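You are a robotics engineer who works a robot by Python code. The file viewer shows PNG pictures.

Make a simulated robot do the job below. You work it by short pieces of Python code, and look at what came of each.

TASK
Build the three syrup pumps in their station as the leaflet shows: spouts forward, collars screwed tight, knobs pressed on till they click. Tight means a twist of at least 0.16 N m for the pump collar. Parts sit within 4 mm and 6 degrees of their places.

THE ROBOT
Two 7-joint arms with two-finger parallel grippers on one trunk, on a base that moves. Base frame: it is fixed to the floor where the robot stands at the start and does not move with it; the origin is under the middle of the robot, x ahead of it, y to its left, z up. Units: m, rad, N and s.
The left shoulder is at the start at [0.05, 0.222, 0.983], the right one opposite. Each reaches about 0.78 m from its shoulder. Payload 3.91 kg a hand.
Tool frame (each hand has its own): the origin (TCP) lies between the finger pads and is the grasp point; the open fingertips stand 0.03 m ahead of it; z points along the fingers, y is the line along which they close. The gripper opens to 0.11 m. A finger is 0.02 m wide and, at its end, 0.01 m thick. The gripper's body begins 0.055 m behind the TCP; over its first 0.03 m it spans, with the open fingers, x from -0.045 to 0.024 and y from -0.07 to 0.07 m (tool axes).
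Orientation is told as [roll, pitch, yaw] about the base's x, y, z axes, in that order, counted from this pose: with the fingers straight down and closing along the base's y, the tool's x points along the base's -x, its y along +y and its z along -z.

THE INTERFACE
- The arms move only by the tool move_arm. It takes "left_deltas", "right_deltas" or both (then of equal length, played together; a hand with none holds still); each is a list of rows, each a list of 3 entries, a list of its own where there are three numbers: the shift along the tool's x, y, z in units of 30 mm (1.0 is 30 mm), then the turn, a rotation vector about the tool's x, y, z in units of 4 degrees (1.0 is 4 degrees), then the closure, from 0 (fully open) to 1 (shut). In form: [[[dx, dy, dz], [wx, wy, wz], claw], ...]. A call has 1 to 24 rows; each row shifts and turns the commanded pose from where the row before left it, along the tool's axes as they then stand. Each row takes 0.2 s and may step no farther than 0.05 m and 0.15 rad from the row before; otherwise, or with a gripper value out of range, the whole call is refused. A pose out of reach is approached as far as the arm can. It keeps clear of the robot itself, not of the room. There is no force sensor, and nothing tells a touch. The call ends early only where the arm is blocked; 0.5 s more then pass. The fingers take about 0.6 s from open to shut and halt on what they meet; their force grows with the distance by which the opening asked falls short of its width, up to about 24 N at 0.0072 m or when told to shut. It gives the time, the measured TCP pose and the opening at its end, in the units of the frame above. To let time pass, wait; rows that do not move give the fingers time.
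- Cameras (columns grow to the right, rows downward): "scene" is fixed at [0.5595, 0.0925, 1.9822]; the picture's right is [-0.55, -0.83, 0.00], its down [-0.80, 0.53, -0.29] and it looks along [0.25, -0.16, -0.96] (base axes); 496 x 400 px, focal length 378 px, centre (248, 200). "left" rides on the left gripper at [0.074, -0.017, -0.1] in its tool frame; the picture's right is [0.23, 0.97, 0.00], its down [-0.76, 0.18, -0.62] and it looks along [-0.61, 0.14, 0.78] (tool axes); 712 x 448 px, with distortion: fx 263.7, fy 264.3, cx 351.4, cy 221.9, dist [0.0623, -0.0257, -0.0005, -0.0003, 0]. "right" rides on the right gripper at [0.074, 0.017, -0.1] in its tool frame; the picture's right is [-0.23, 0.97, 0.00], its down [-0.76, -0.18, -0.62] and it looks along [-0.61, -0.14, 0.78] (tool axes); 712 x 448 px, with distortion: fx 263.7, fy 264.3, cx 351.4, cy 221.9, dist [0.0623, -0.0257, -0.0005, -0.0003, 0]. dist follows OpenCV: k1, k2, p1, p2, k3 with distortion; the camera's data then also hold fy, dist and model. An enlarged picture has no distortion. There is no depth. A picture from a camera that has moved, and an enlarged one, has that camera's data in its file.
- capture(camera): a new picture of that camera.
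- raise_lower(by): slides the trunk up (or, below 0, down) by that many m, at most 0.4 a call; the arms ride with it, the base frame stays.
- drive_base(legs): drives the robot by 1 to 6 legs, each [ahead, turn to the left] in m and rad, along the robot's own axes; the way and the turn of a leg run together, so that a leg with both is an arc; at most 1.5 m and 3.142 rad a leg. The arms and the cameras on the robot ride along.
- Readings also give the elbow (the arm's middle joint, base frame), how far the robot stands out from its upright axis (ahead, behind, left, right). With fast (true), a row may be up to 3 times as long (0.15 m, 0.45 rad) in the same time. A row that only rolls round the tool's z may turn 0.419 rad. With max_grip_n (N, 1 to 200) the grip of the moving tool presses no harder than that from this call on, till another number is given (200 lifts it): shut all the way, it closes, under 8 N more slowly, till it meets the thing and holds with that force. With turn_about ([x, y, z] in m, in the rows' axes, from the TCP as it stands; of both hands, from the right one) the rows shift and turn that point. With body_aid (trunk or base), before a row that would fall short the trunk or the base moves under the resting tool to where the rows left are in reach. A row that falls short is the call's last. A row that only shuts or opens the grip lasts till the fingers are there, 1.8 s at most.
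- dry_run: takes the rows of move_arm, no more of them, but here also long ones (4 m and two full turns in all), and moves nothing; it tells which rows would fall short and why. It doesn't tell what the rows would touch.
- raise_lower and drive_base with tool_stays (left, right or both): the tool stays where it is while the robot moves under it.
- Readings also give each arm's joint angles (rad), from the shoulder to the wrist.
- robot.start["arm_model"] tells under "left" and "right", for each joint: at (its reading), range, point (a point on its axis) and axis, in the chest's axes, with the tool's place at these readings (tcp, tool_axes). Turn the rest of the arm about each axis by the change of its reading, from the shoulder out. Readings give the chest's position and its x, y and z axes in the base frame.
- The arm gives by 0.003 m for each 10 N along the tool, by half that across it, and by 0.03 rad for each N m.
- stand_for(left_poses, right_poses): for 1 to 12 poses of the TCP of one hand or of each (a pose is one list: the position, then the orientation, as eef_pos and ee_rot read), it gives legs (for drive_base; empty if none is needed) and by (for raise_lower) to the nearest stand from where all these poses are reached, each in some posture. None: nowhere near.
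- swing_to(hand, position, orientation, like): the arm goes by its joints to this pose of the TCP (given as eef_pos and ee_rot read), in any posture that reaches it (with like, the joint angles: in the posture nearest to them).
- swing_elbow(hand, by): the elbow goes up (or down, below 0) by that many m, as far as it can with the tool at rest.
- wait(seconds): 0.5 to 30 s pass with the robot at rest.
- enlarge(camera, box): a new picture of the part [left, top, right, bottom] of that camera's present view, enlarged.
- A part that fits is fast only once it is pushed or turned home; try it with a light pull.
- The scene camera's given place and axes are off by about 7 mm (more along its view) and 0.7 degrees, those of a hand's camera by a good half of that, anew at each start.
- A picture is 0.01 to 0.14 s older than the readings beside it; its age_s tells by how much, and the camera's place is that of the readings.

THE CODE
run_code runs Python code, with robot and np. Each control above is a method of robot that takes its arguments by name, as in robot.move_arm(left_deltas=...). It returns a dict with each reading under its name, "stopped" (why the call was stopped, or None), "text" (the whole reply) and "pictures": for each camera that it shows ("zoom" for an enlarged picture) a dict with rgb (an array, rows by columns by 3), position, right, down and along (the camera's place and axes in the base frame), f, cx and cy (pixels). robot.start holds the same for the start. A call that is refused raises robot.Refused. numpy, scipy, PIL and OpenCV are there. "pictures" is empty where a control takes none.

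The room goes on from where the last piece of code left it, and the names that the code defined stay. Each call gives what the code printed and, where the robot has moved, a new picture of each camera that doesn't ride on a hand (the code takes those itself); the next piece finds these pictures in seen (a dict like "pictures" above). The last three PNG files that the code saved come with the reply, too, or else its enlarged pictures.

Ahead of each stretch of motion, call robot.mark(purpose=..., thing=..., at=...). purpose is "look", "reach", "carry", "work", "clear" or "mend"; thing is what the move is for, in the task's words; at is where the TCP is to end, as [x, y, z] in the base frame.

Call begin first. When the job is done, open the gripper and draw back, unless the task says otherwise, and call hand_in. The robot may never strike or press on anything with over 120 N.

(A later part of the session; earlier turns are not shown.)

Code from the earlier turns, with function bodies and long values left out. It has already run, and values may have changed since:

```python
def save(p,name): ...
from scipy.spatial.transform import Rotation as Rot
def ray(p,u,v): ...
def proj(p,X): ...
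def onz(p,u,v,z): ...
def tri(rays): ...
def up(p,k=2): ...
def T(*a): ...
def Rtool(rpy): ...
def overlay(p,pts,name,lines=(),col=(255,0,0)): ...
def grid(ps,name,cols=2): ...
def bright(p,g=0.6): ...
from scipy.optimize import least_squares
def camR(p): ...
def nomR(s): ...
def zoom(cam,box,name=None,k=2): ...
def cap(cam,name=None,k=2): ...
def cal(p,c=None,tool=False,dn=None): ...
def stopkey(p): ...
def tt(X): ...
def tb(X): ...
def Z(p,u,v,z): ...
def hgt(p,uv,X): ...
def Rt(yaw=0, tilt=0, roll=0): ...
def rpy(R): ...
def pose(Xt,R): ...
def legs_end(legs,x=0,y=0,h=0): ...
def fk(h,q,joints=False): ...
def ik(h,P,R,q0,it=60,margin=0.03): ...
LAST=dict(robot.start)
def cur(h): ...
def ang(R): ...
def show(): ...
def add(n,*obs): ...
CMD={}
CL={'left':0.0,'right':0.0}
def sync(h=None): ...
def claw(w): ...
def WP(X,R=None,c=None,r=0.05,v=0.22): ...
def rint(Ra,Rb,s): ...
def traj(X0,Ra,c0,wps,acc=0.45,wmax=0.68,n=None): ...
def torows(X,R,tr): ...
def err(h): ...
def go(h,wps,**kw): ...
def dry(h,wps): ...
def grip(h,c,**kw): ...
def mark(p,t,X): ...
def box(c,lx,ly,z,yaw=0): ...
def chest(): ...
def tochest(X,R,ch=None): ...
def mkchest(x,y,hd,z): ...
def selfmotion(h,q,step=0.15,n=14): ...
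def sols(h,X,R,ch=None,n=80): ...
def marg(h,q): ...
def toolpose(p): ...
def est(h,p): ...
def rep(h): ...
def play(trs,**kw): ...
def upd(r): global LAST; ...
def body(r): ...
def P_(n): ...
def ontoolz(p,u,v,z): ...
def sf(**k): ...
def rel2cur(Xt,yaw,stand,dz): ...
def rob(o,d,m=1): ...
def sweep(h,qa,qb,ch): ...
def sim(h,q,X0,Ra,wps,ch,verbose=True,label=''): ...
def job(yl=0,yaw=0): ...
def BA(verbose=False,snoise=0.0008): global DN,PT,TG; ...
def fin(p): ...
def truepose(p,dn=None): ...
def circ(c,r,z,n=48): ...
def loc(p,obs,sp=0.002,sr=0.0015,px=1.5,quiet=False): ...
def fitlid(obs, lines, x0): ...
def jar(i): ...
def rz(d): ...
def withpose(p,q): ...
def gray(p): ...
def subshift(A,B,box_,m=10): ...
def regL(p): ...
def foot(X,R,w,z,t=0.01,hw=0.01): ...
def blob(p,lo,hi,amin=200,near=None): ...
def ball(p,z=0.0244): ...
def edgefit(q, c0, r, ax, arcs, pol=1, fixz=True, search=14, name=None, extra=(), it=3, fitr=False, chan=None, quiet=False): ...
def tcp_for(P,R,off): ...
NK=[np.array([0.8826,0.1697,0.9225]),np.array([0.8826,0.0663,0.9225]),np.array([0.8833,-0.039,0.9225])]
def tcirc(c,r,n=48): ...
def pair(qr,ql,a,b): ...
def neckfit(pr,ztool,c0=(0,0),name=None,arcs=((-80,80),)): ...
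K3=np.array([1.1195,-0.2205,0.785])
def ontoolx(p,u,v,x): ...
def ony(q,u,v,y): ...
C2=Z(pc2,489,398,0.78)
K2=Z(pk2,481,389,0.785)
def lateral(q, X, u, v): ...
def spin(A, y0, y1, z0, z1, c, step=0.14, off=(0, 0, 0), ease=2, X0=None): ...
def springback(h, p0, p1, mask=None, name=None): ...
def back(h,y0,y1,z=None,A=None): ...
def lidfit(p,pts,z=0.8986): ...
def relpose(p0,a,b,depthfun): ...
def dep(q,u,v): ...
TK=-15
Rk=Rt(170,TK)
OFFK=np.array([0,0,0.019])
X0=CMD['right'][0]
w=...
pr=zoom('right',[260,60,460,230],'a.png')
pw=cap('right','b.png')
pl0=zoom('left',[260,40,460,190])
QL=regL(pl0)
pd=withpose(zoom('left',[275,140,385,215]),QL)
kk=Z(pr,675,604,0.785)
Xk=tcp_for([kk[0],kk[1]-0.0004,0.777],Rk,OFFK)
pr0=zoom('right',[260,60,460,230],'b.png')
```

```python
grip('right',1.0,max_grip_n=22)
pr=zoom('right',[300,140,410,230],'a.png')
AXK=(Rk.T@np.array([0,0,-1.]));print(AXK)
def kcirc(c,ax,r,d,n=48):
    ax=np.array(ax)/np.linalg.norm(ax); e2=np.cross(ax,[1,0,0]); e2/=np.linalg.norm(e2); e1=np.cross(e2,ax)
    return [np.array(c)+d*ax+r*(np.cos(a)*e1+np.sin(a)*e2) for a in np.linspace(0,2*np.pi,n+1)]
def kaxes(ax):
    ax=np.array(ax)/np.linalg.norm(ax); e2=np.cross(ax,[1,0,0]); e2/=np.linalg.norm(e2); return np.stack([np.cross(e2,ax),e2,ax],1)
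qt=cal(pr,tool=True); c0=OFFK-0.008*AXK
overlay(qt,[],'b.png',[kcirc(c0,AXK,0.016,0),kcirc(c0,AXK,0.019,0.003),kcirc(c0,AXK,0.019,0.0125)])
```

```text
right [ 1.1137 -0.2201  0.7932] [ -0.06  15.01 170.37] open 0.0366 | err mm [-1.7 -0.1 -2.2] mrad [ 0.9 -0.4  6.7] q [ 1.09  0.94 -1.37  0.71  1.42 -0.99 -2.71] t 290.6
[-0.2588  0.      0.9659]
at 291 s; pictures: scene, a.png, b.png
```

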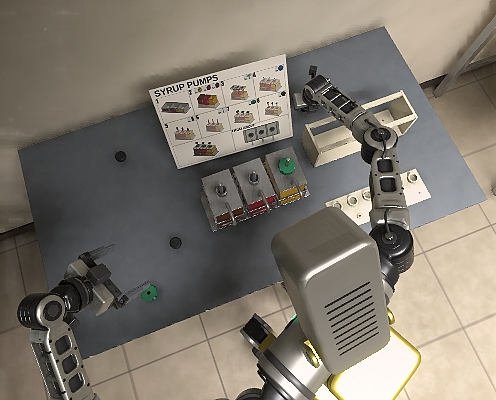

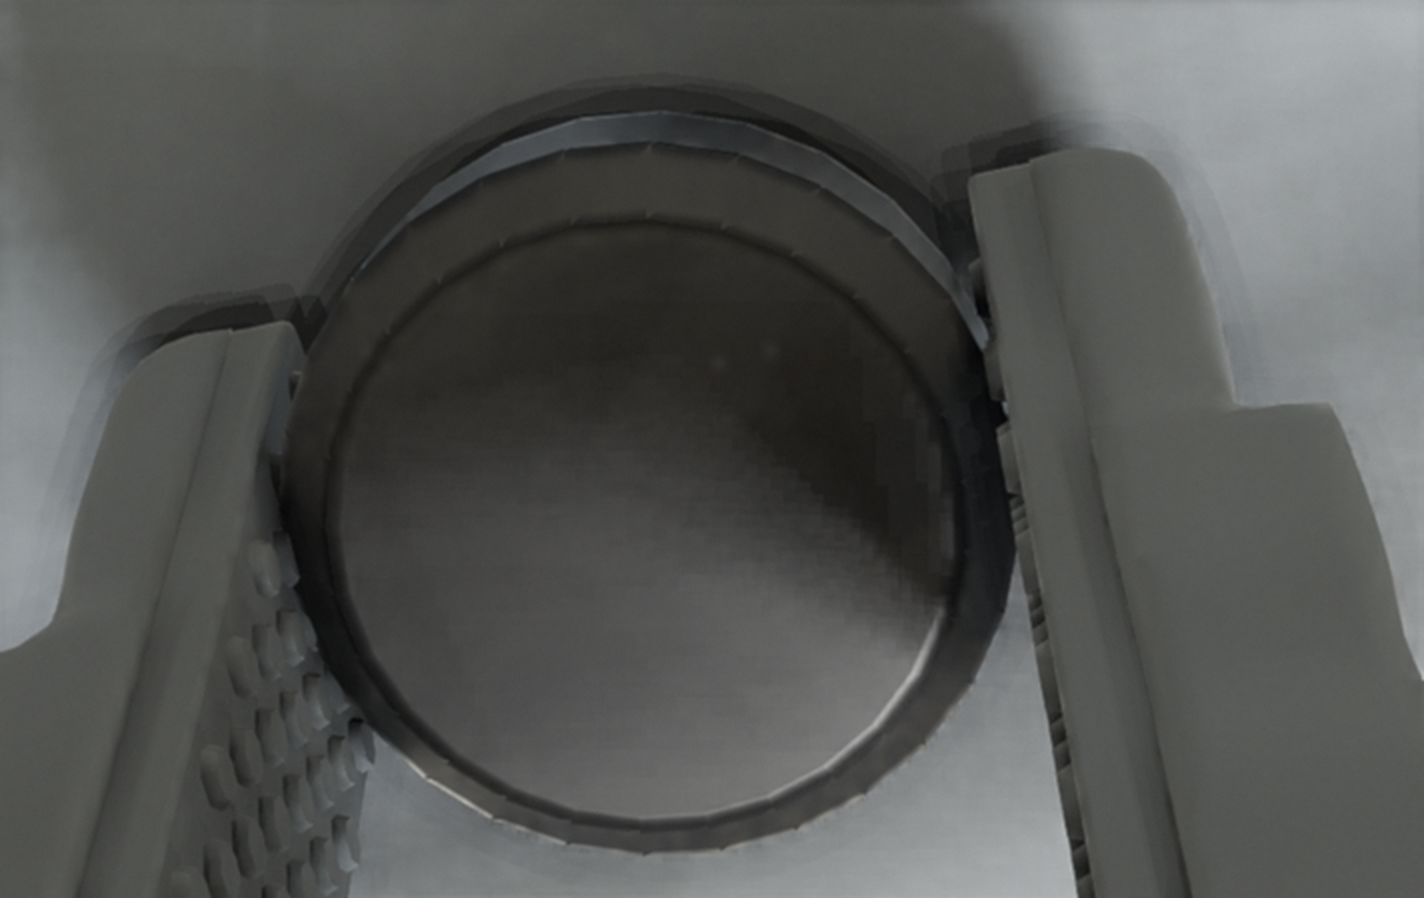

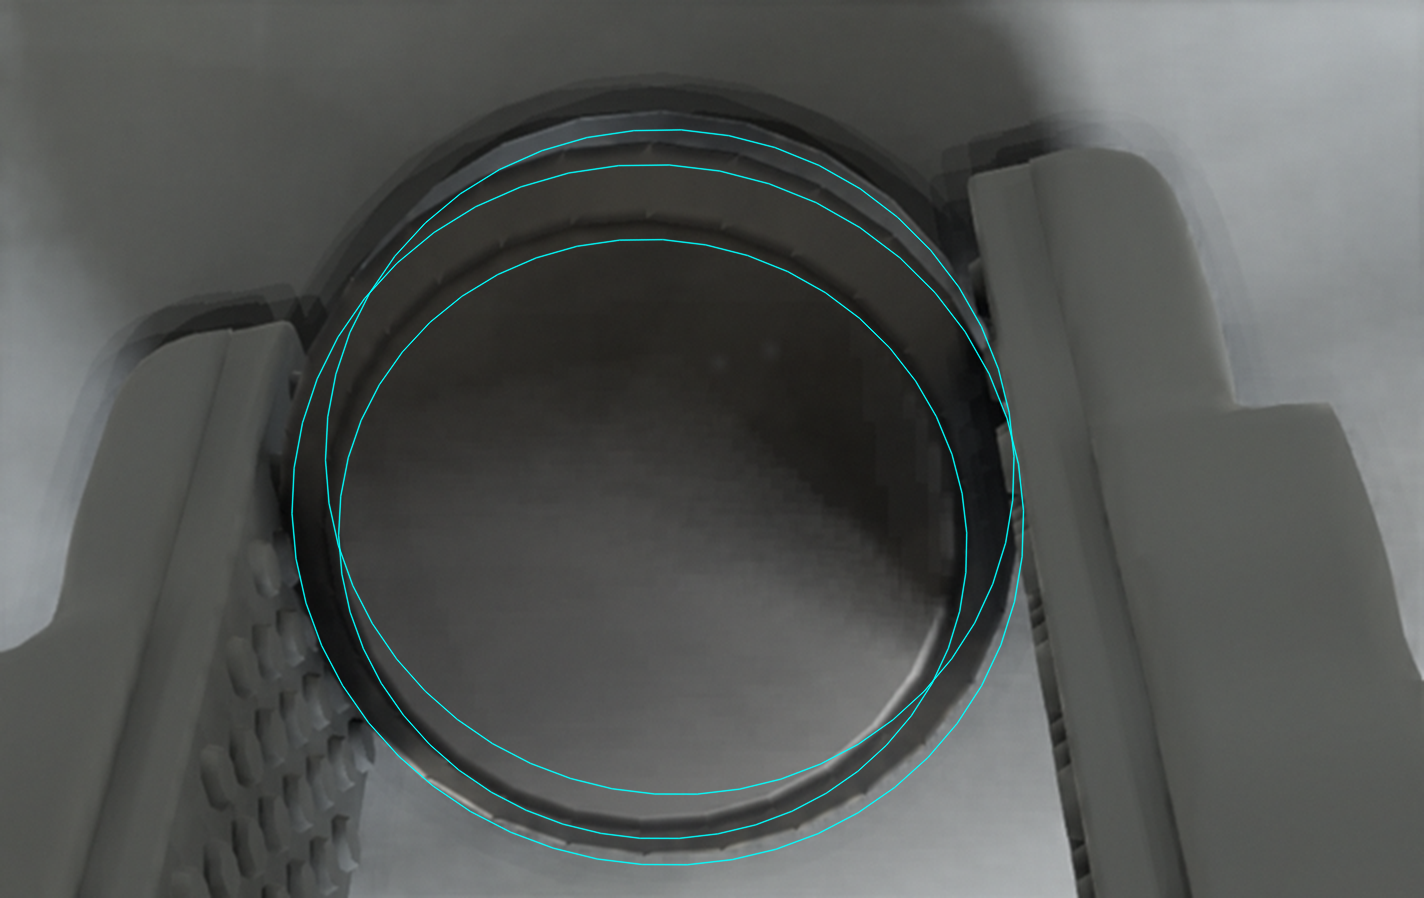

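```python
def knobfit(p,pts,ax0,c0,free=False):
    # pts: (r,d,u,v) points on the knob's circles; returns the top centre and the axis in the tool frame
    q=cal(p,tool=True)
    def res(x):
        ax=Rot.from_rotvec([0,x[3],0]).apply(ax0); out=[]
        for r,d,u,v in pts:
            uv=proj(q,np.array(kcirc(x[:3],ax,r,d,720))); out.append(np.hypot(uv[:,0]-u,uv[:,1]-v).min())
        return np.array(out+[x[3]/(0.2 if free else 0.005),(x[1]-0.0002)/0.0005])
    s=least_squares(res,list(c0)+[0],x_scale=[1e-3]*3+[0.02],diff_step=None,method='trf',jac='3-point'); ax=Rot.from_rotvec([0,s.x[3],0]).apply(ax0)
    print('top centre',np.round(s.x[:3],4),'tilt change',round(np.degrees(s.x[3]),1),'res',np.round(s.fun,1)); return s.x[:3],ax
KP3=[(0.016,0,650,219),(0.016,0,660,822),(0.016,0,329,520),(0.016,0,960,520),(0.019,0.003,650,148),(0.019,0.003,646,854),(0.019,0.003,865,793),(0.019,0.003,430,778),(0.019,0.003,820,192),(0.019,0.003,482,186),(0.019,0.0125,660,112)]
KC3,KA3=knobfit(pr,KP3,AXK,c0+[0.001,0,0])
KPIC3=pr
DH=-41.2
b0=np.array([0.3984,0.057,0])
def rotb(X,deg): return b0+Rot.from_euler('z',deg,degrees=True).apply(np.array(X)-b0)
PR=np.array([0.72,-0.26,1.11]); RR=(55,45)
PR0=rotb(PR,-DH); print(PR0)
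X0=CMD['right'][0]
wr=[WP(X0+[0,-0.001,0.06],Rk,r=0.02,v=0.12),WP(X0+[-0.015,-0.004,0.19],Rt(165,TK),r=0.05),WP([0.98,-0.13,1.08],Rt(130,12),r=0.08),WP(PR0,Rt(RR[0]-DH,RR[1]))]
qr_=sim('right',LAST['right_joint angles'],*CMD['right'],wr,None,label='R')
wl=[WP([0.70,0.485,0.97],Rt(-10,5),c=claw(0.068),r=0.06),WP([C2[0],C2[1],0.87],Rt(0),r=0.02),WP([C2[0],C2[1],0.825],Rt(0),v=0.1)]
ql_=sim('left',LAST['left_joint angles'],*CMD['left'],wl+[WP([C2[0],C2[1],0.794],Rt(0))],None,label='L')
PL0=rotb([NK[0][0],NK[0][1],1.04],-DH); print(PL0)
ql2=sim('left',ql_,np.array([C2[0],C2[1],0.794]),Rt(0),[WP([C2[0],C2[1],0.9],Rt(0)),WP(PL0,Rt(-35-DH))],None,label='L')
ch2=mkchest(0.3984,0.057,26.2+DH,1.163)
C3=np.array([0.737,0.639,0.78])
sim('left',ql2,np.array([NK[0][0],NK[0][1],1.04]),Rt(-35),[WP([NK[0][0],NK[0][1],0.947],Rt(-35)),WP([NK[0][0],NK[0][1],1.02],Rt(-35)),WP([C3[0],C3[1],0.95],Rt(-35)),WP([C3[0],C3[1],0.794],Rt(-35)),WP([C3[0],C3[1],0.9],Rt(-35)),WP([NK[1][0],NK[1][1],1.04],Rt(-35)),WP([NK[1][0],NK[1][1],0.947],Rt(-35))],ch2,label='L2')
sim('right',qr_,PR,Rt(*RR),[WP([0.883,-0.039,1.05],Rt(80,-15)),WP([0.883,-0.039,0.96],Rt(80,-15))],ch2,label='R2')
```

```text
top centre [ 0.003  -0.0001  0.0114] tilt change -0.3 res [ 2.7  3.6  2.   1.1  1.5  1.9  1.1  1.6  1.9  3.   1.9 -1.  -0.6]
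[0.8492 0.0303 1.11  ]
R [ 1.115 -0.221  0.855] [ 1.2   1.04 -1.37  0.87  1.38 -1.12 -2.65] ok margin 0.31 j7 dq 0.06
R [ 1.1   -0.224  0.985] [ 1.44  1.17 -1.33  1.1   1.32 -1.44 -2.5 ] ok margin 0.38 j7 dq 0.11
R [ 0.98 -0.13  1.08] [ 1.57  1.19 -1.2   1.37  1.72 -1.94 -1.56] ok margin 0.07 j6 dq 0.16
R [0.849 0.03  1.11 ] [ 1.43  1.39 -1.11  2.07  2.1  -1.18 -0.55] ok margin 0.09 j6 dq 0.17
L [0.7   0.485 0.97 ] [ 1.45  0.96 -1.41  1.78  1.5  -1.56  0.18] ok margin 0.41 j6 dq 0.12
L [0.697 0.49  0.87 ] [ 1.29  0.89 -1.51  1.67  1.38 -1.43  0.32] ok margin 0.46 j6 dq 0.05
L [0.697 0.49  0.825] [ 1.22  0.86 -1.55  1.61  1.33 -1.34  0.31] ok margin 0.61 j6 dq 0.04
L [0.697 0.49  0.794] [ 1.17  0.83 -1.57  1.55  1.3  -1.27  0.3 ] ok margin 0.69 j6 dq 0.03
[0.6885 0.4607 1.04  ]
L [0.697 0.49  0.9  ] [ 1.34  0.91 -1.49  1.7   1.42 -1.49  0.33] ok margin 0.52 j6 dq 0.07
L [0.688 0.461 1.04 ] [ 1.59  0.89 -1.36  1.8   1.63 -1.79  0.56] ok margin 0.22 j6 dq 0.08
L2 [0.883 0.17  0.947] [ 1.41  0.92 -1.45  1.83  1.48 -1.59  0.55] ok margin 0.25 j6 dq 0.06
L2 [0.883 0.17  1.02 ] [ 1.54  0.91 -1.38  1.82  1.6  -1.74  0.56] ok margin 0.27 j6 dq 0.06
L2 [0.737 0.639 0.95 ] [ 1.41  2.04 -1.58  1.55  1.65 -1.42 -0.84] ok margin 0.27 j6 dq 0.14
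L2 [0.737 0.639 0.794] [ 1.44  1.82 -2.14  1.36  1.79 -0.9  -0.89] ok margin 0.42 j3 dq 0.14
L2 [0.737 0.639 0.9  ] [ 1.43  2.   -1.75  1.52  1.65 -1.27 -0.85] ok margin 0.48 j3 dq 0.13
L2 [0.883 0.066 1.04 ] [ 1.62  0.59 -1.42  1.64  1.62 -1.75  0.71] ok margin 0.26 j6 dq 0.15
L2 [0.883 0.066 0.947] [ 1.46  0.6  -1.51  1.66  1.48 -1.58  0.7 ] ok margin 0.28 j6 dq 0.05
R2 [ 0.883 -0.039  1.05 ] [ 1.74 -0.13 -1.59  0.96  1.58 -1.86 -0.59] ok margin 0.15 j6 dq 0.20
R2 [ 0.883 -0.039  0.96 ] [ 1.59 -0.12 -1.67  0.99  1.5  -1.71 -0.55] ok margin 0.17 j6 dq 0.05
at 291 s; pictures: none, as the robot has not moved
```

```python
wr=[WP(X0+[0,-0.001,0.06],Rk,r=0.02,v=0.12),WP(X0+[-0.015,-0.004,0.18],Rt(163,TK),r=0.05),WP([0.98,-0.13,1.035],Rt(118,8),r=0.08),WP([0.90,-0.03,1.075],Rt(100,32),r=0.05),WP(PR0,Rt(RR[0]-DH,RR[1]))]
qr_=sim('right',LAST['right_joint angles'],*CMD['right'],wr,None,label='R')
dry('right',wr); dry('left',wl)
print(CMD['left'][0],cur('left')[0],CL)
```

```text
R [ 1.115 -0.221  0.855] [ 1.2   1.04 -1.37  0.87  1.38 -1.12 -2.65] ok margin 0.31 j7 dq 0.06
R [ 1.1   -0.224  0.975] [ 1.42  1.17 -1.34  1.1   1.31 -1.43 -2.46] ok margin 0.39 j7 dq 0.10
R [ 0.98  -0.13   1.035] [ 1.48  1.25 -1.23  1.49  1.66 -1.78 -1.34] ok margin 0.22 j6 dq 0.16
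R [ 0.9   -0.03   1.075] [ 1.42  1.37 -1.14  1.85  2.01 -1.45 -0.77] ok margin 0.24 j6 dq 0.14
R [0.849 0.03  1.11 ] [ 1.43  1.39 -1.1   2.07  2.1  -1.18 -0.55] ok margin 0.45 j4 dq 0.09
19 rows: every row is in reach
14 rows: every row is in reach
[0.7146 0.4521 1.1354] [0.7128 0.4519 1.134 ] {'left': np.float64(0.0), 'right': 1.0}
at 291 s; pictures: scene
```

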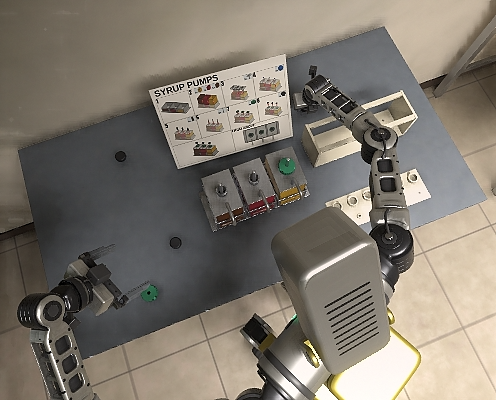

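```python
mark('reach','pump collar 2',[C2[0],C2[1],0.794])
tl=traj(*CMD['left'],CL['left'],wl); trr=traj(*CMD['right'],CL['right'],wr); n=max(len(tl),len(trr))
play({'left':traj(*CMD['left'],CL['left'],wl,n=n),'right':traj(*CMD['right'],CL['right'],wr,n=n)})
pl=zoom('left',[245,60,445,230],'a.png')
overlay(cal(pl),[],'a.png',[circ(C2,0.0055,0.7797),circ(C2,0.0245,0.7785),circ(C2,0.025,0.761)])
pr=zoom('right',[300,140,410,230],'b.png')
```

```text
left [0.6949 0.4911 0.822 ] [ 0.11  0.06 -0.2 ] open 0.0675 | err mm [-1.6  0.8 -3. ] mrad [ 2.   1.  -3.5] q [ 1.2   0.86 -1.55  1.6   1.32 -1.33  0.3 ] t 294.9
right [0.8493 0.0322 1.1115] [  0.29 -44.92  96.45] open 0.0366 | err mm [0.1 1.9 1.5] mrad [-1.8  3.4  8. ] q [ 1.39  1.38 -1.07  2.06  2.09 -1.19 -0.55] t 294.9
at 295 s; pictures: scene, a.png, b.png
```

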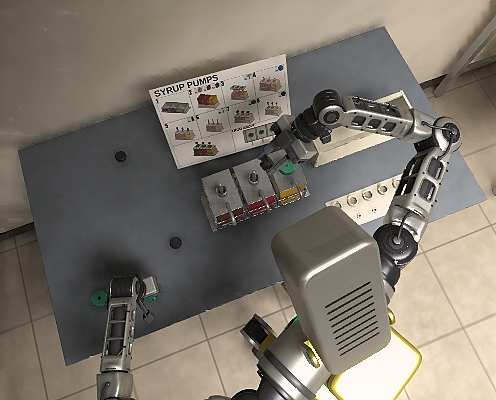

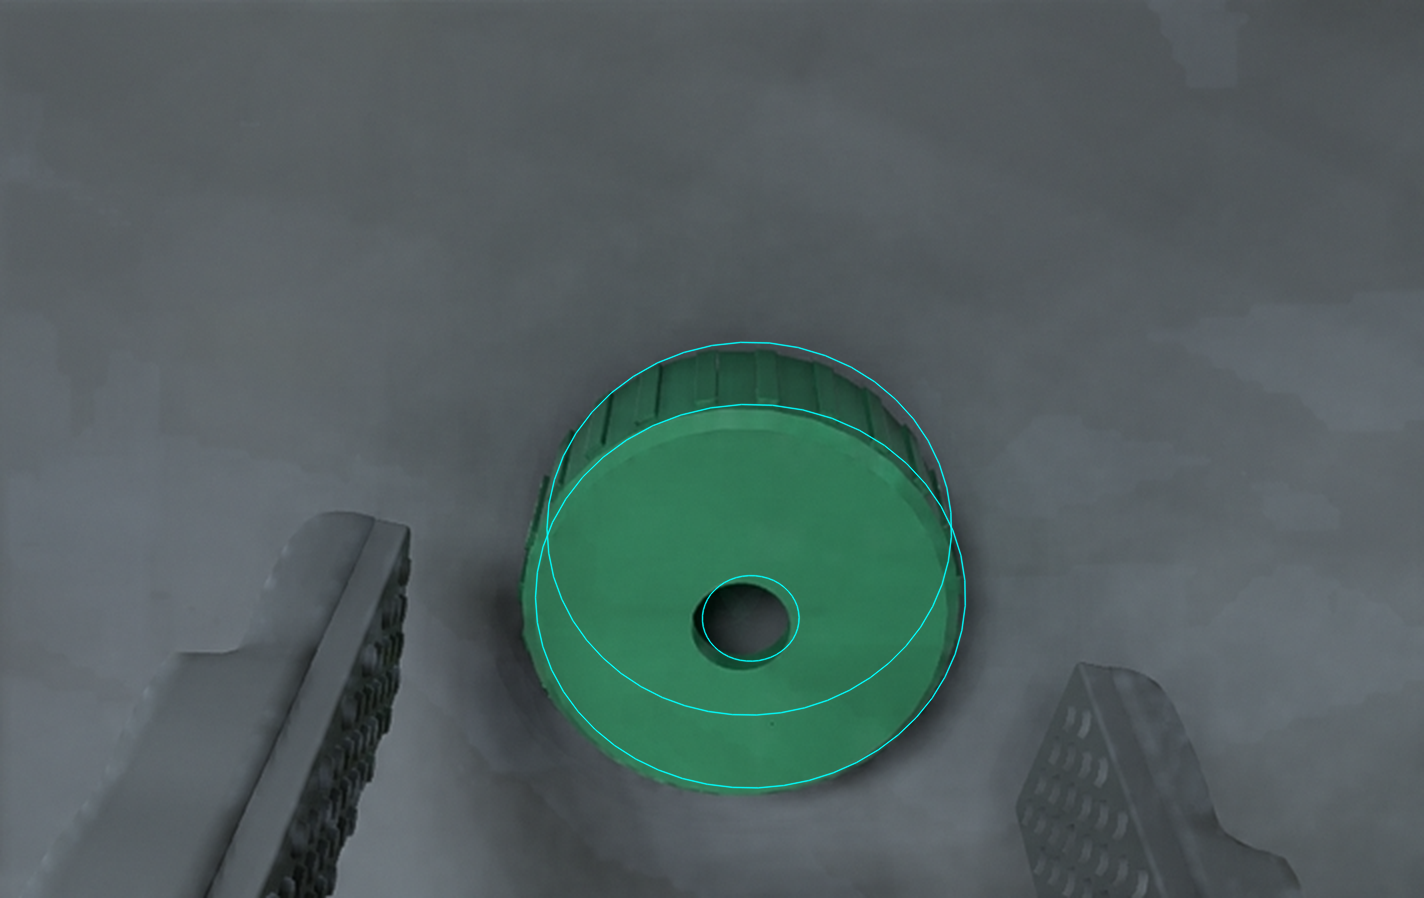

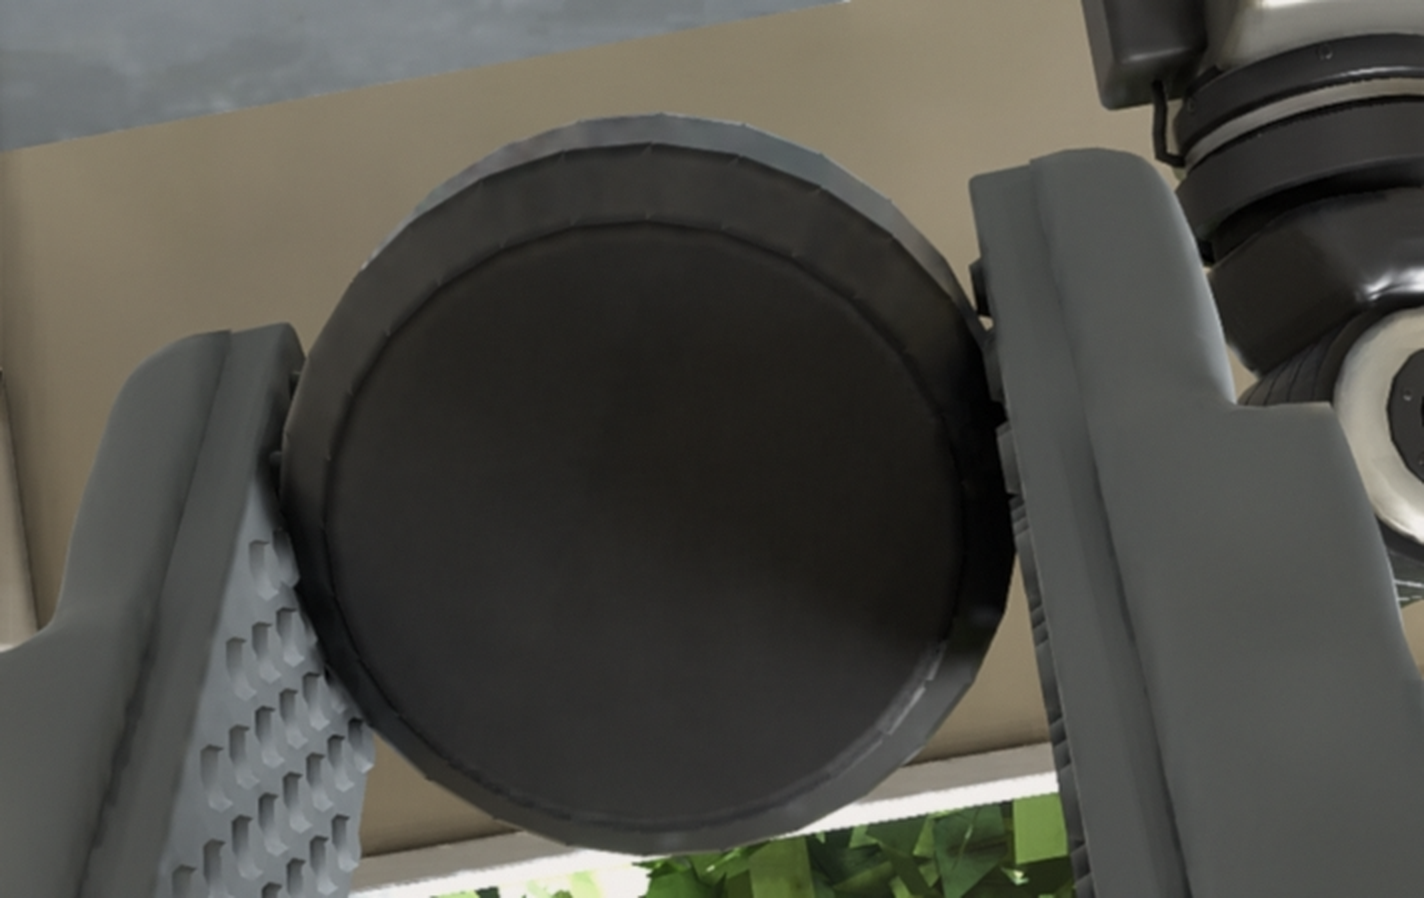

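```python
print(ontoolz(pl,741,626,0.0425),Z(pl,741,626,0.7797))
go('left',[WP([C2[0]+0.0012,C2[1]-0.0008,0.7948],Rt(0),v=0.08)])
grip('left',1.0,max_grip_n=12)
pl=zoom('left',[245,60,445,230],'a.png')
pc3=zoom('scene',[78,281,120,315],'b.png')
print(LAST['right_opening'])
```

```text
[-0.0008  0.0008  0.0425] [0.6976 0.4895 0.7797]
left [0.6965 0.489  0.7951] [ 0.    0.06 -0.2 ] open 0.0675 | err mm [-1.2 -0.5  0.3] mrad [ 0.   1.  -3.5] q [ 1.15  0.83 -1.56  1.54  1.29 -1.27  0.3 ] t 295.8
left [0.6964 0.4891 0.795 ] [ 0.11  0.06 -0.2 ] open 0.0493 | err mm [-1.3 -0.4  0.2] mrad [ 2.   1.  -3.5] q [ 1.15  0.83 -1.56  1.54  1.29 -1.27  0.3 ] t 296.9
0.0366
at 297 s; pictures: scene, a.png, b.png
```

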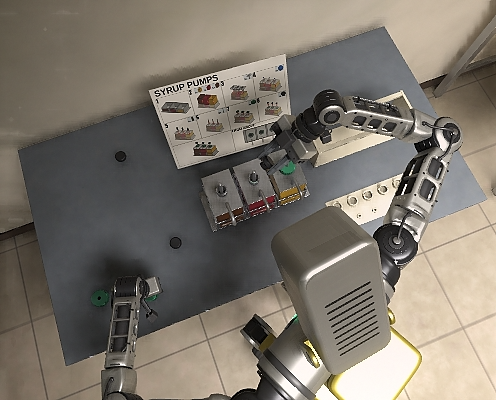

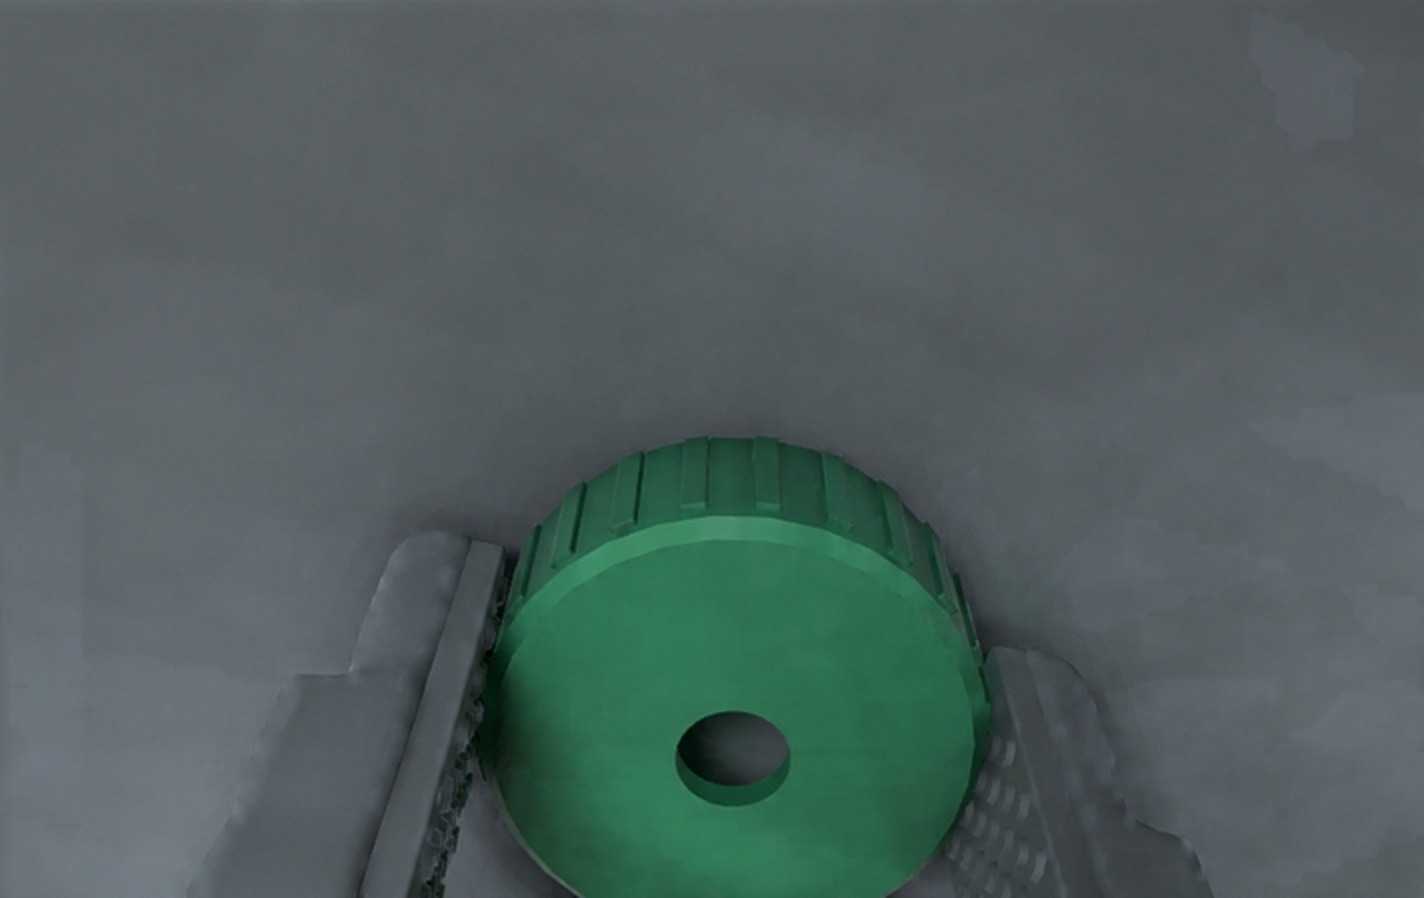

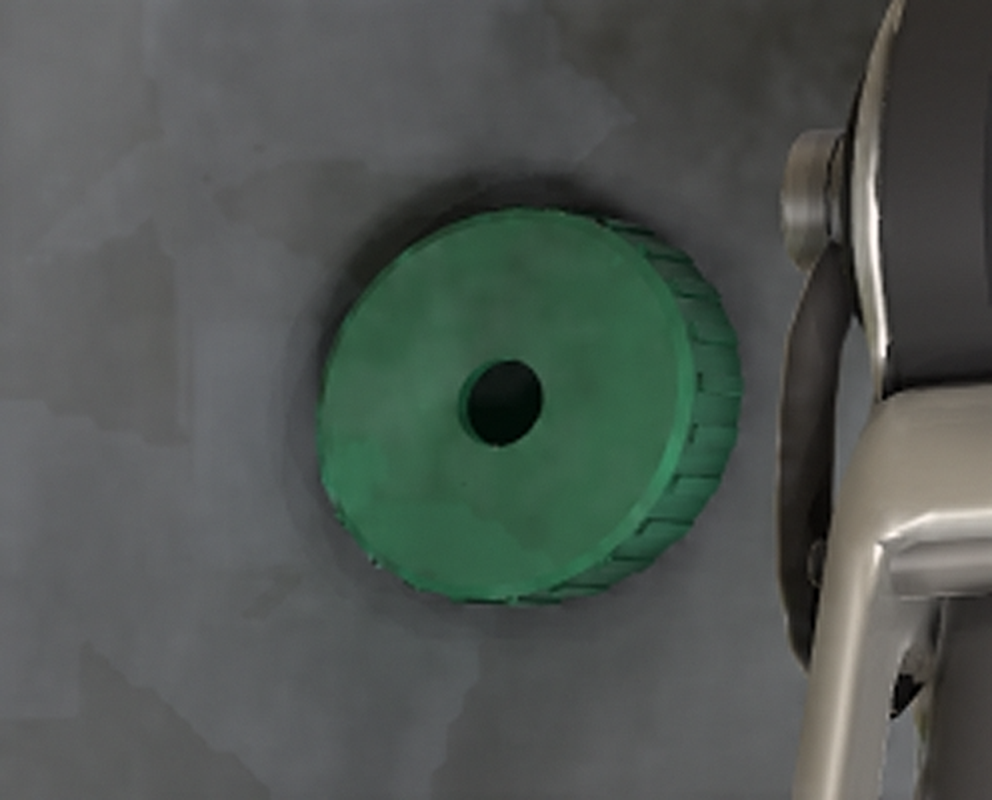

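```python
OC=ontoolz(pl,733,758,0.0152); print(OC)
C3=Z(pc3,501,403,0.7797); print(C3)
mark('carry','pump collar 2',[NK[0][0],NK[0][1],0.951])
X0=CMD['left'][0]; PL0[2]=1.042
go('left',[WP([X0[0],X0[1],0.88],Rt(1),r=0.04,v=0.15),WP(PL0,Rt(-35-DH))])
assert cur('left')[0][2]>1.03
body(robot.drive_base(legs=[[0,float(np.radians(DH))]]))
```

```text
[-0.0001 -0.0002  0.0152]
[0.7369 0.6384 0.7797]
left [0.6878 0.4605 1.0416] [ 0.23 -0.06  5.93] open 0.0493 | err mm [-0.7 -0.2 -0.4] mrad [ 4.1 -0.6 -4.8] q [ 1.59  0.89 -1.36  1.8   1.63 -1.78  0.56] t 299.2
left [0.8825 0.1668 1.0408] [  0.11  -0.11 -35.44] open 0.0493 q [ 1.59  0.89 -1.36  1.8   1.63 -1.78  0.56] elbow [0.753  0.4188 1.1723]
right [ 0.7195 -0.2599  1.1113] [  0.23 -44.98  54.8 ] open 0.0366 q [ 1.38  1.38 -1.06  2.07  2.09 -1.19 -0.54] elbow [ 0.3874 -0.4683  1.1587]
t 301.8 base [0.3976 0.0583] -14.9 chest z 1.1614
at 302 s; pictures: scene
```

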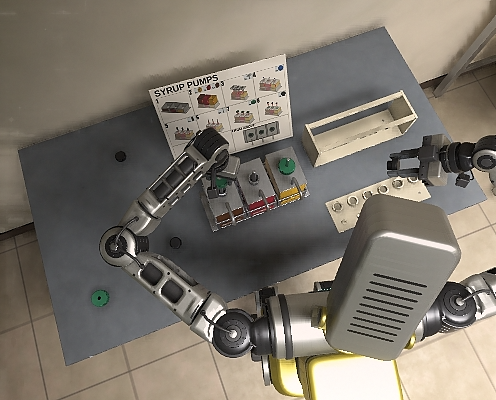

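```python
N=NK[0]
pl=zoom('left',[245,60,445,230],'a.png')
overlay(cal(pl),[],'a.png',[circ(N,0.016,0.9225),circ(N,0.0125,0.9225),circ(N,0.016,0.8986),circ(N,0.005,0.975)])
pw=cap('right','b.png'); q=cal(pw)
for n in NK: print(proj(q,tb([n[0],n[1],0.9225]))/2,proj(q,tb([n[0],n[1],1.0]))/2)
```

```text
[[421.8142 142.4254]] [[428.5536 177.4098]]
[[393.8981 132.1635]] [[401.1938 172.3378]]
[[355.9314 118.2995]] [[363.8914 165.5181]]
at 302 s; pictures: a.png, b.png
```

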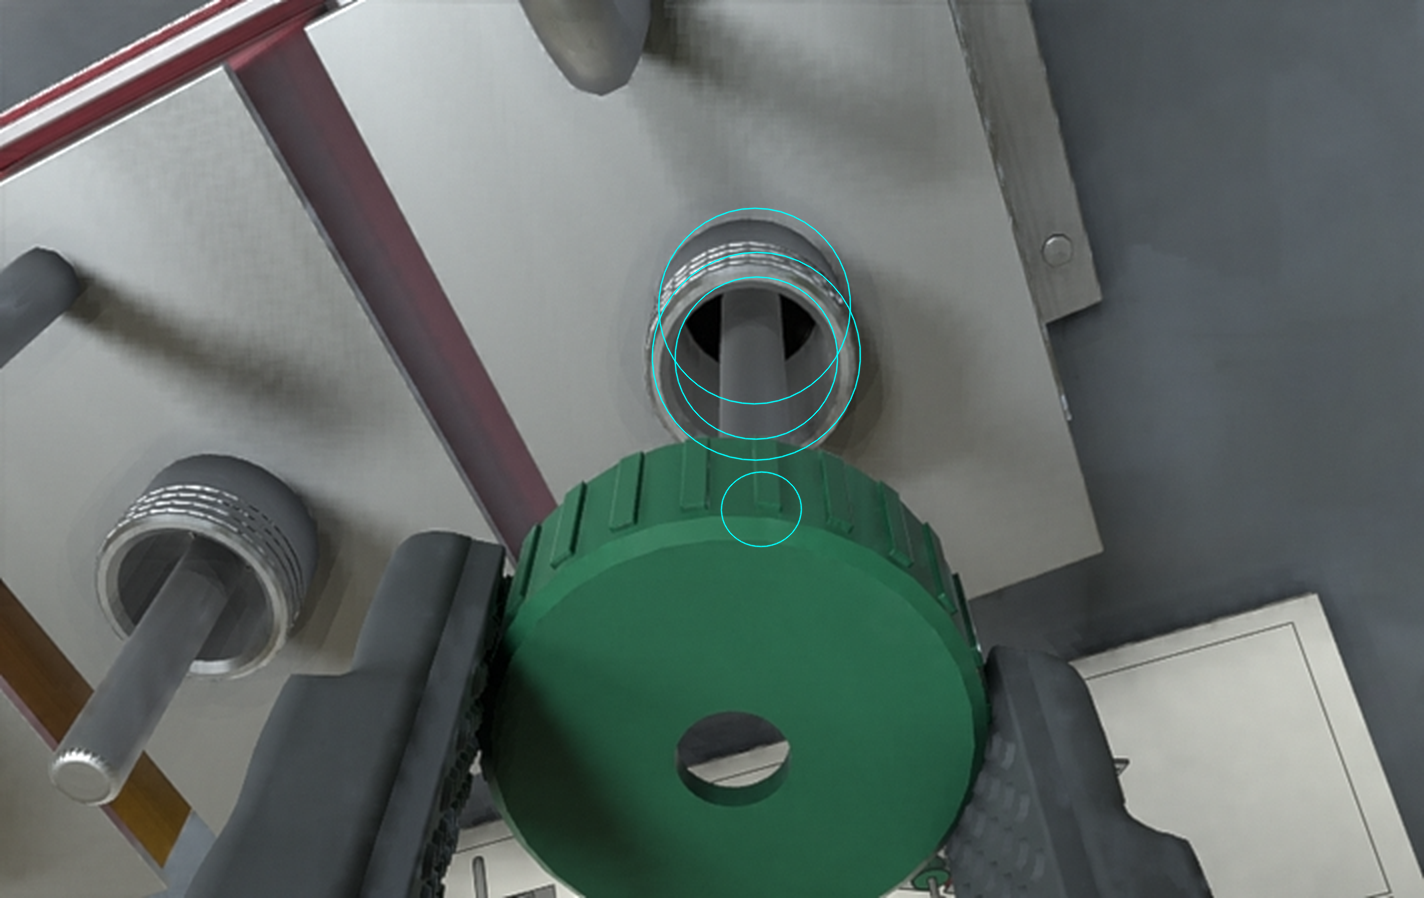

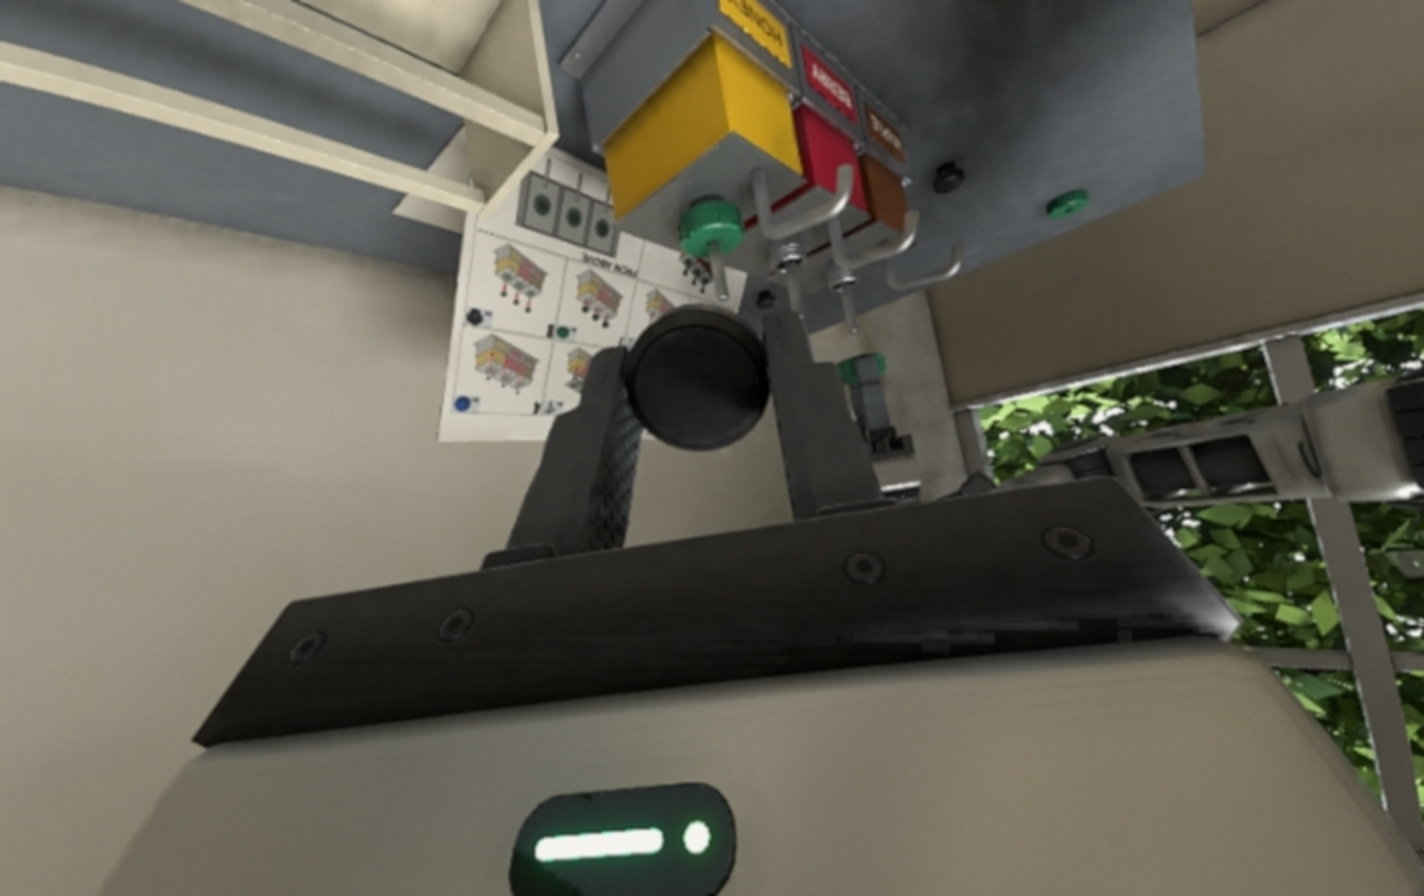

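```python
print('neck in tool',ontoolz(pl,752,367,0.1185),'z from size')
q=loc(pl,[([N[0],N[1],0.9225],752,367),([NK[1][0],NK[1][1],0.9225],190,597),('stBL',1100,300)],sp=0.003)
RREF=zoom('right',[340,70,500,190],'a.png')
overlay(cal(RREF),[tb(K2),tb([0.8825,-0.0387,0.9749])],'a.png',[circ(n,r,z) for n in NK[:2] for r,z in((0.016,0.9225),(0.005,0.9745))]+[circ([0.8825,-0.0387],0.0245,0.9287)])
```

```text
neck in tool [0.0017 0.0021 0.1185] z from size
loc left TCP [0.8823 0.1671 1.0417] [  0.13  -0.09 -35.35] shift mm [-0.3  0.8 -0.7] mrad [0.6 0.5 1.3] res px [-1.2 -0.3  0.8  0.9  0.8 -0.9]
at 302 s; pictures: a.png
```

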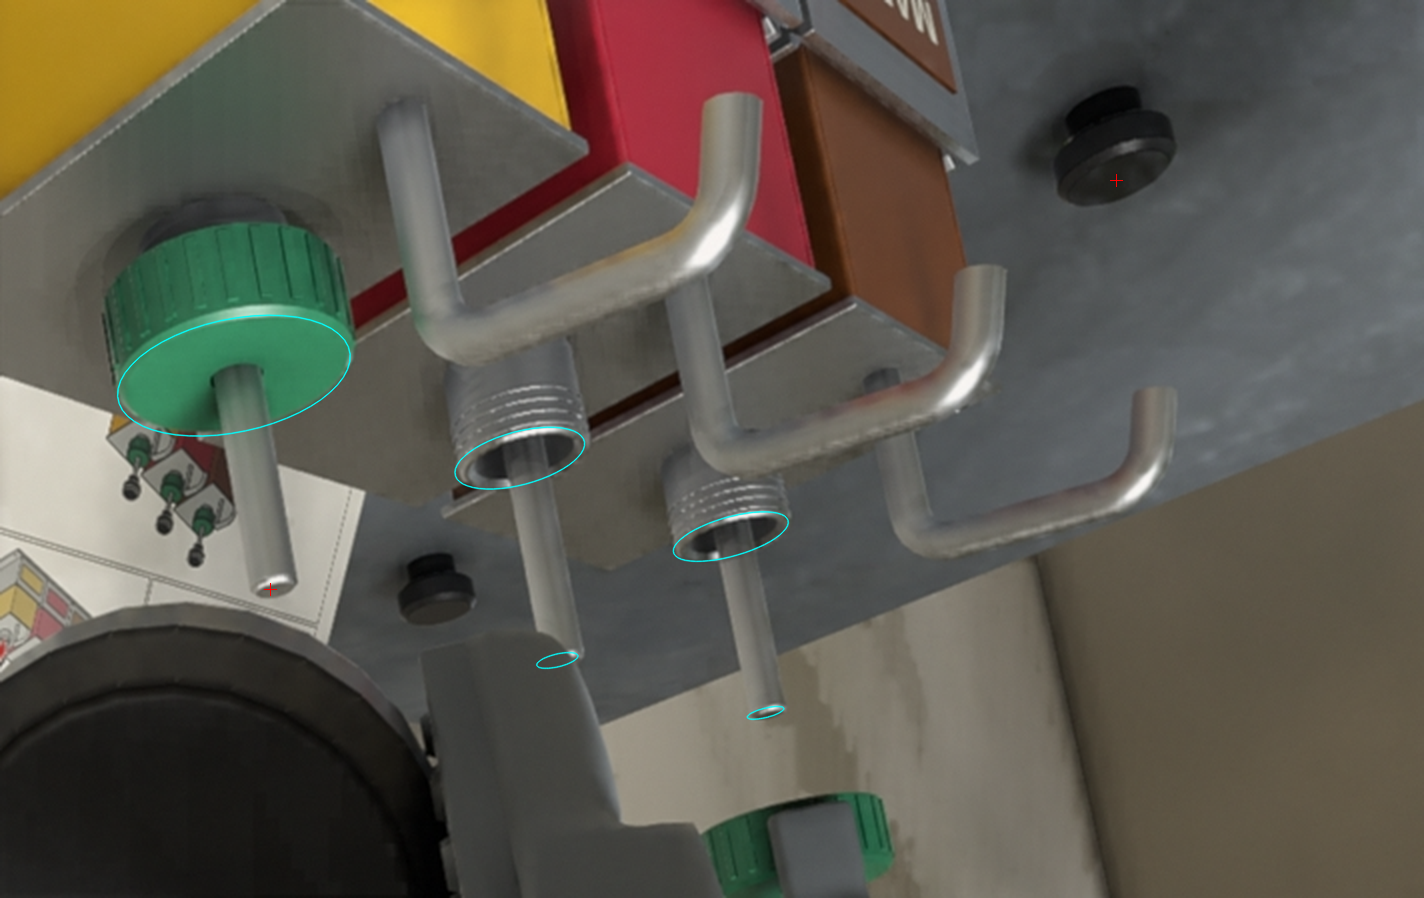

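```python
RL=Rt(-35)
X=CMD['left'][0]+np.array([0.0010,0.0028,0]); print(X)
go('left',[WP([X[0],X[1],1.015],RL,v=0.08,r=0.004),WP([X[0],X[1],0.9965],RL,v=0.035)])
pl=zoom('left',[290,130,400,225],'a.png')
overlay(cal(pl,tool=True),[],'a.png',[tcirc([OC[0],OC[1],0.0215],0.004),tcirc(OC,0.0055)])
pr=zoom('right',[395,125,455,180],'b.png')
overlay(cal(pr),[],'b.png',[circ(N,0.016,0.9225),circ(N,0.005,0.955),circ(N,0.025,0.962),circ(N,0.0245,0.980)])
```

```text
[0.8835 0.1696 1.0408]
left [0.8826 0.1699 0.9971] [  0.29   0.   -34.87] open 0.0493 | err mm [-0.9  0.3  0.6] mrad [ 4.1 -2.9  2.3] q [ 1.5   0.92 -1.4   1.82  1.56 -1.7   0.56] t 303.4
at 303 s; pictures: scene, a.png, b.png
```

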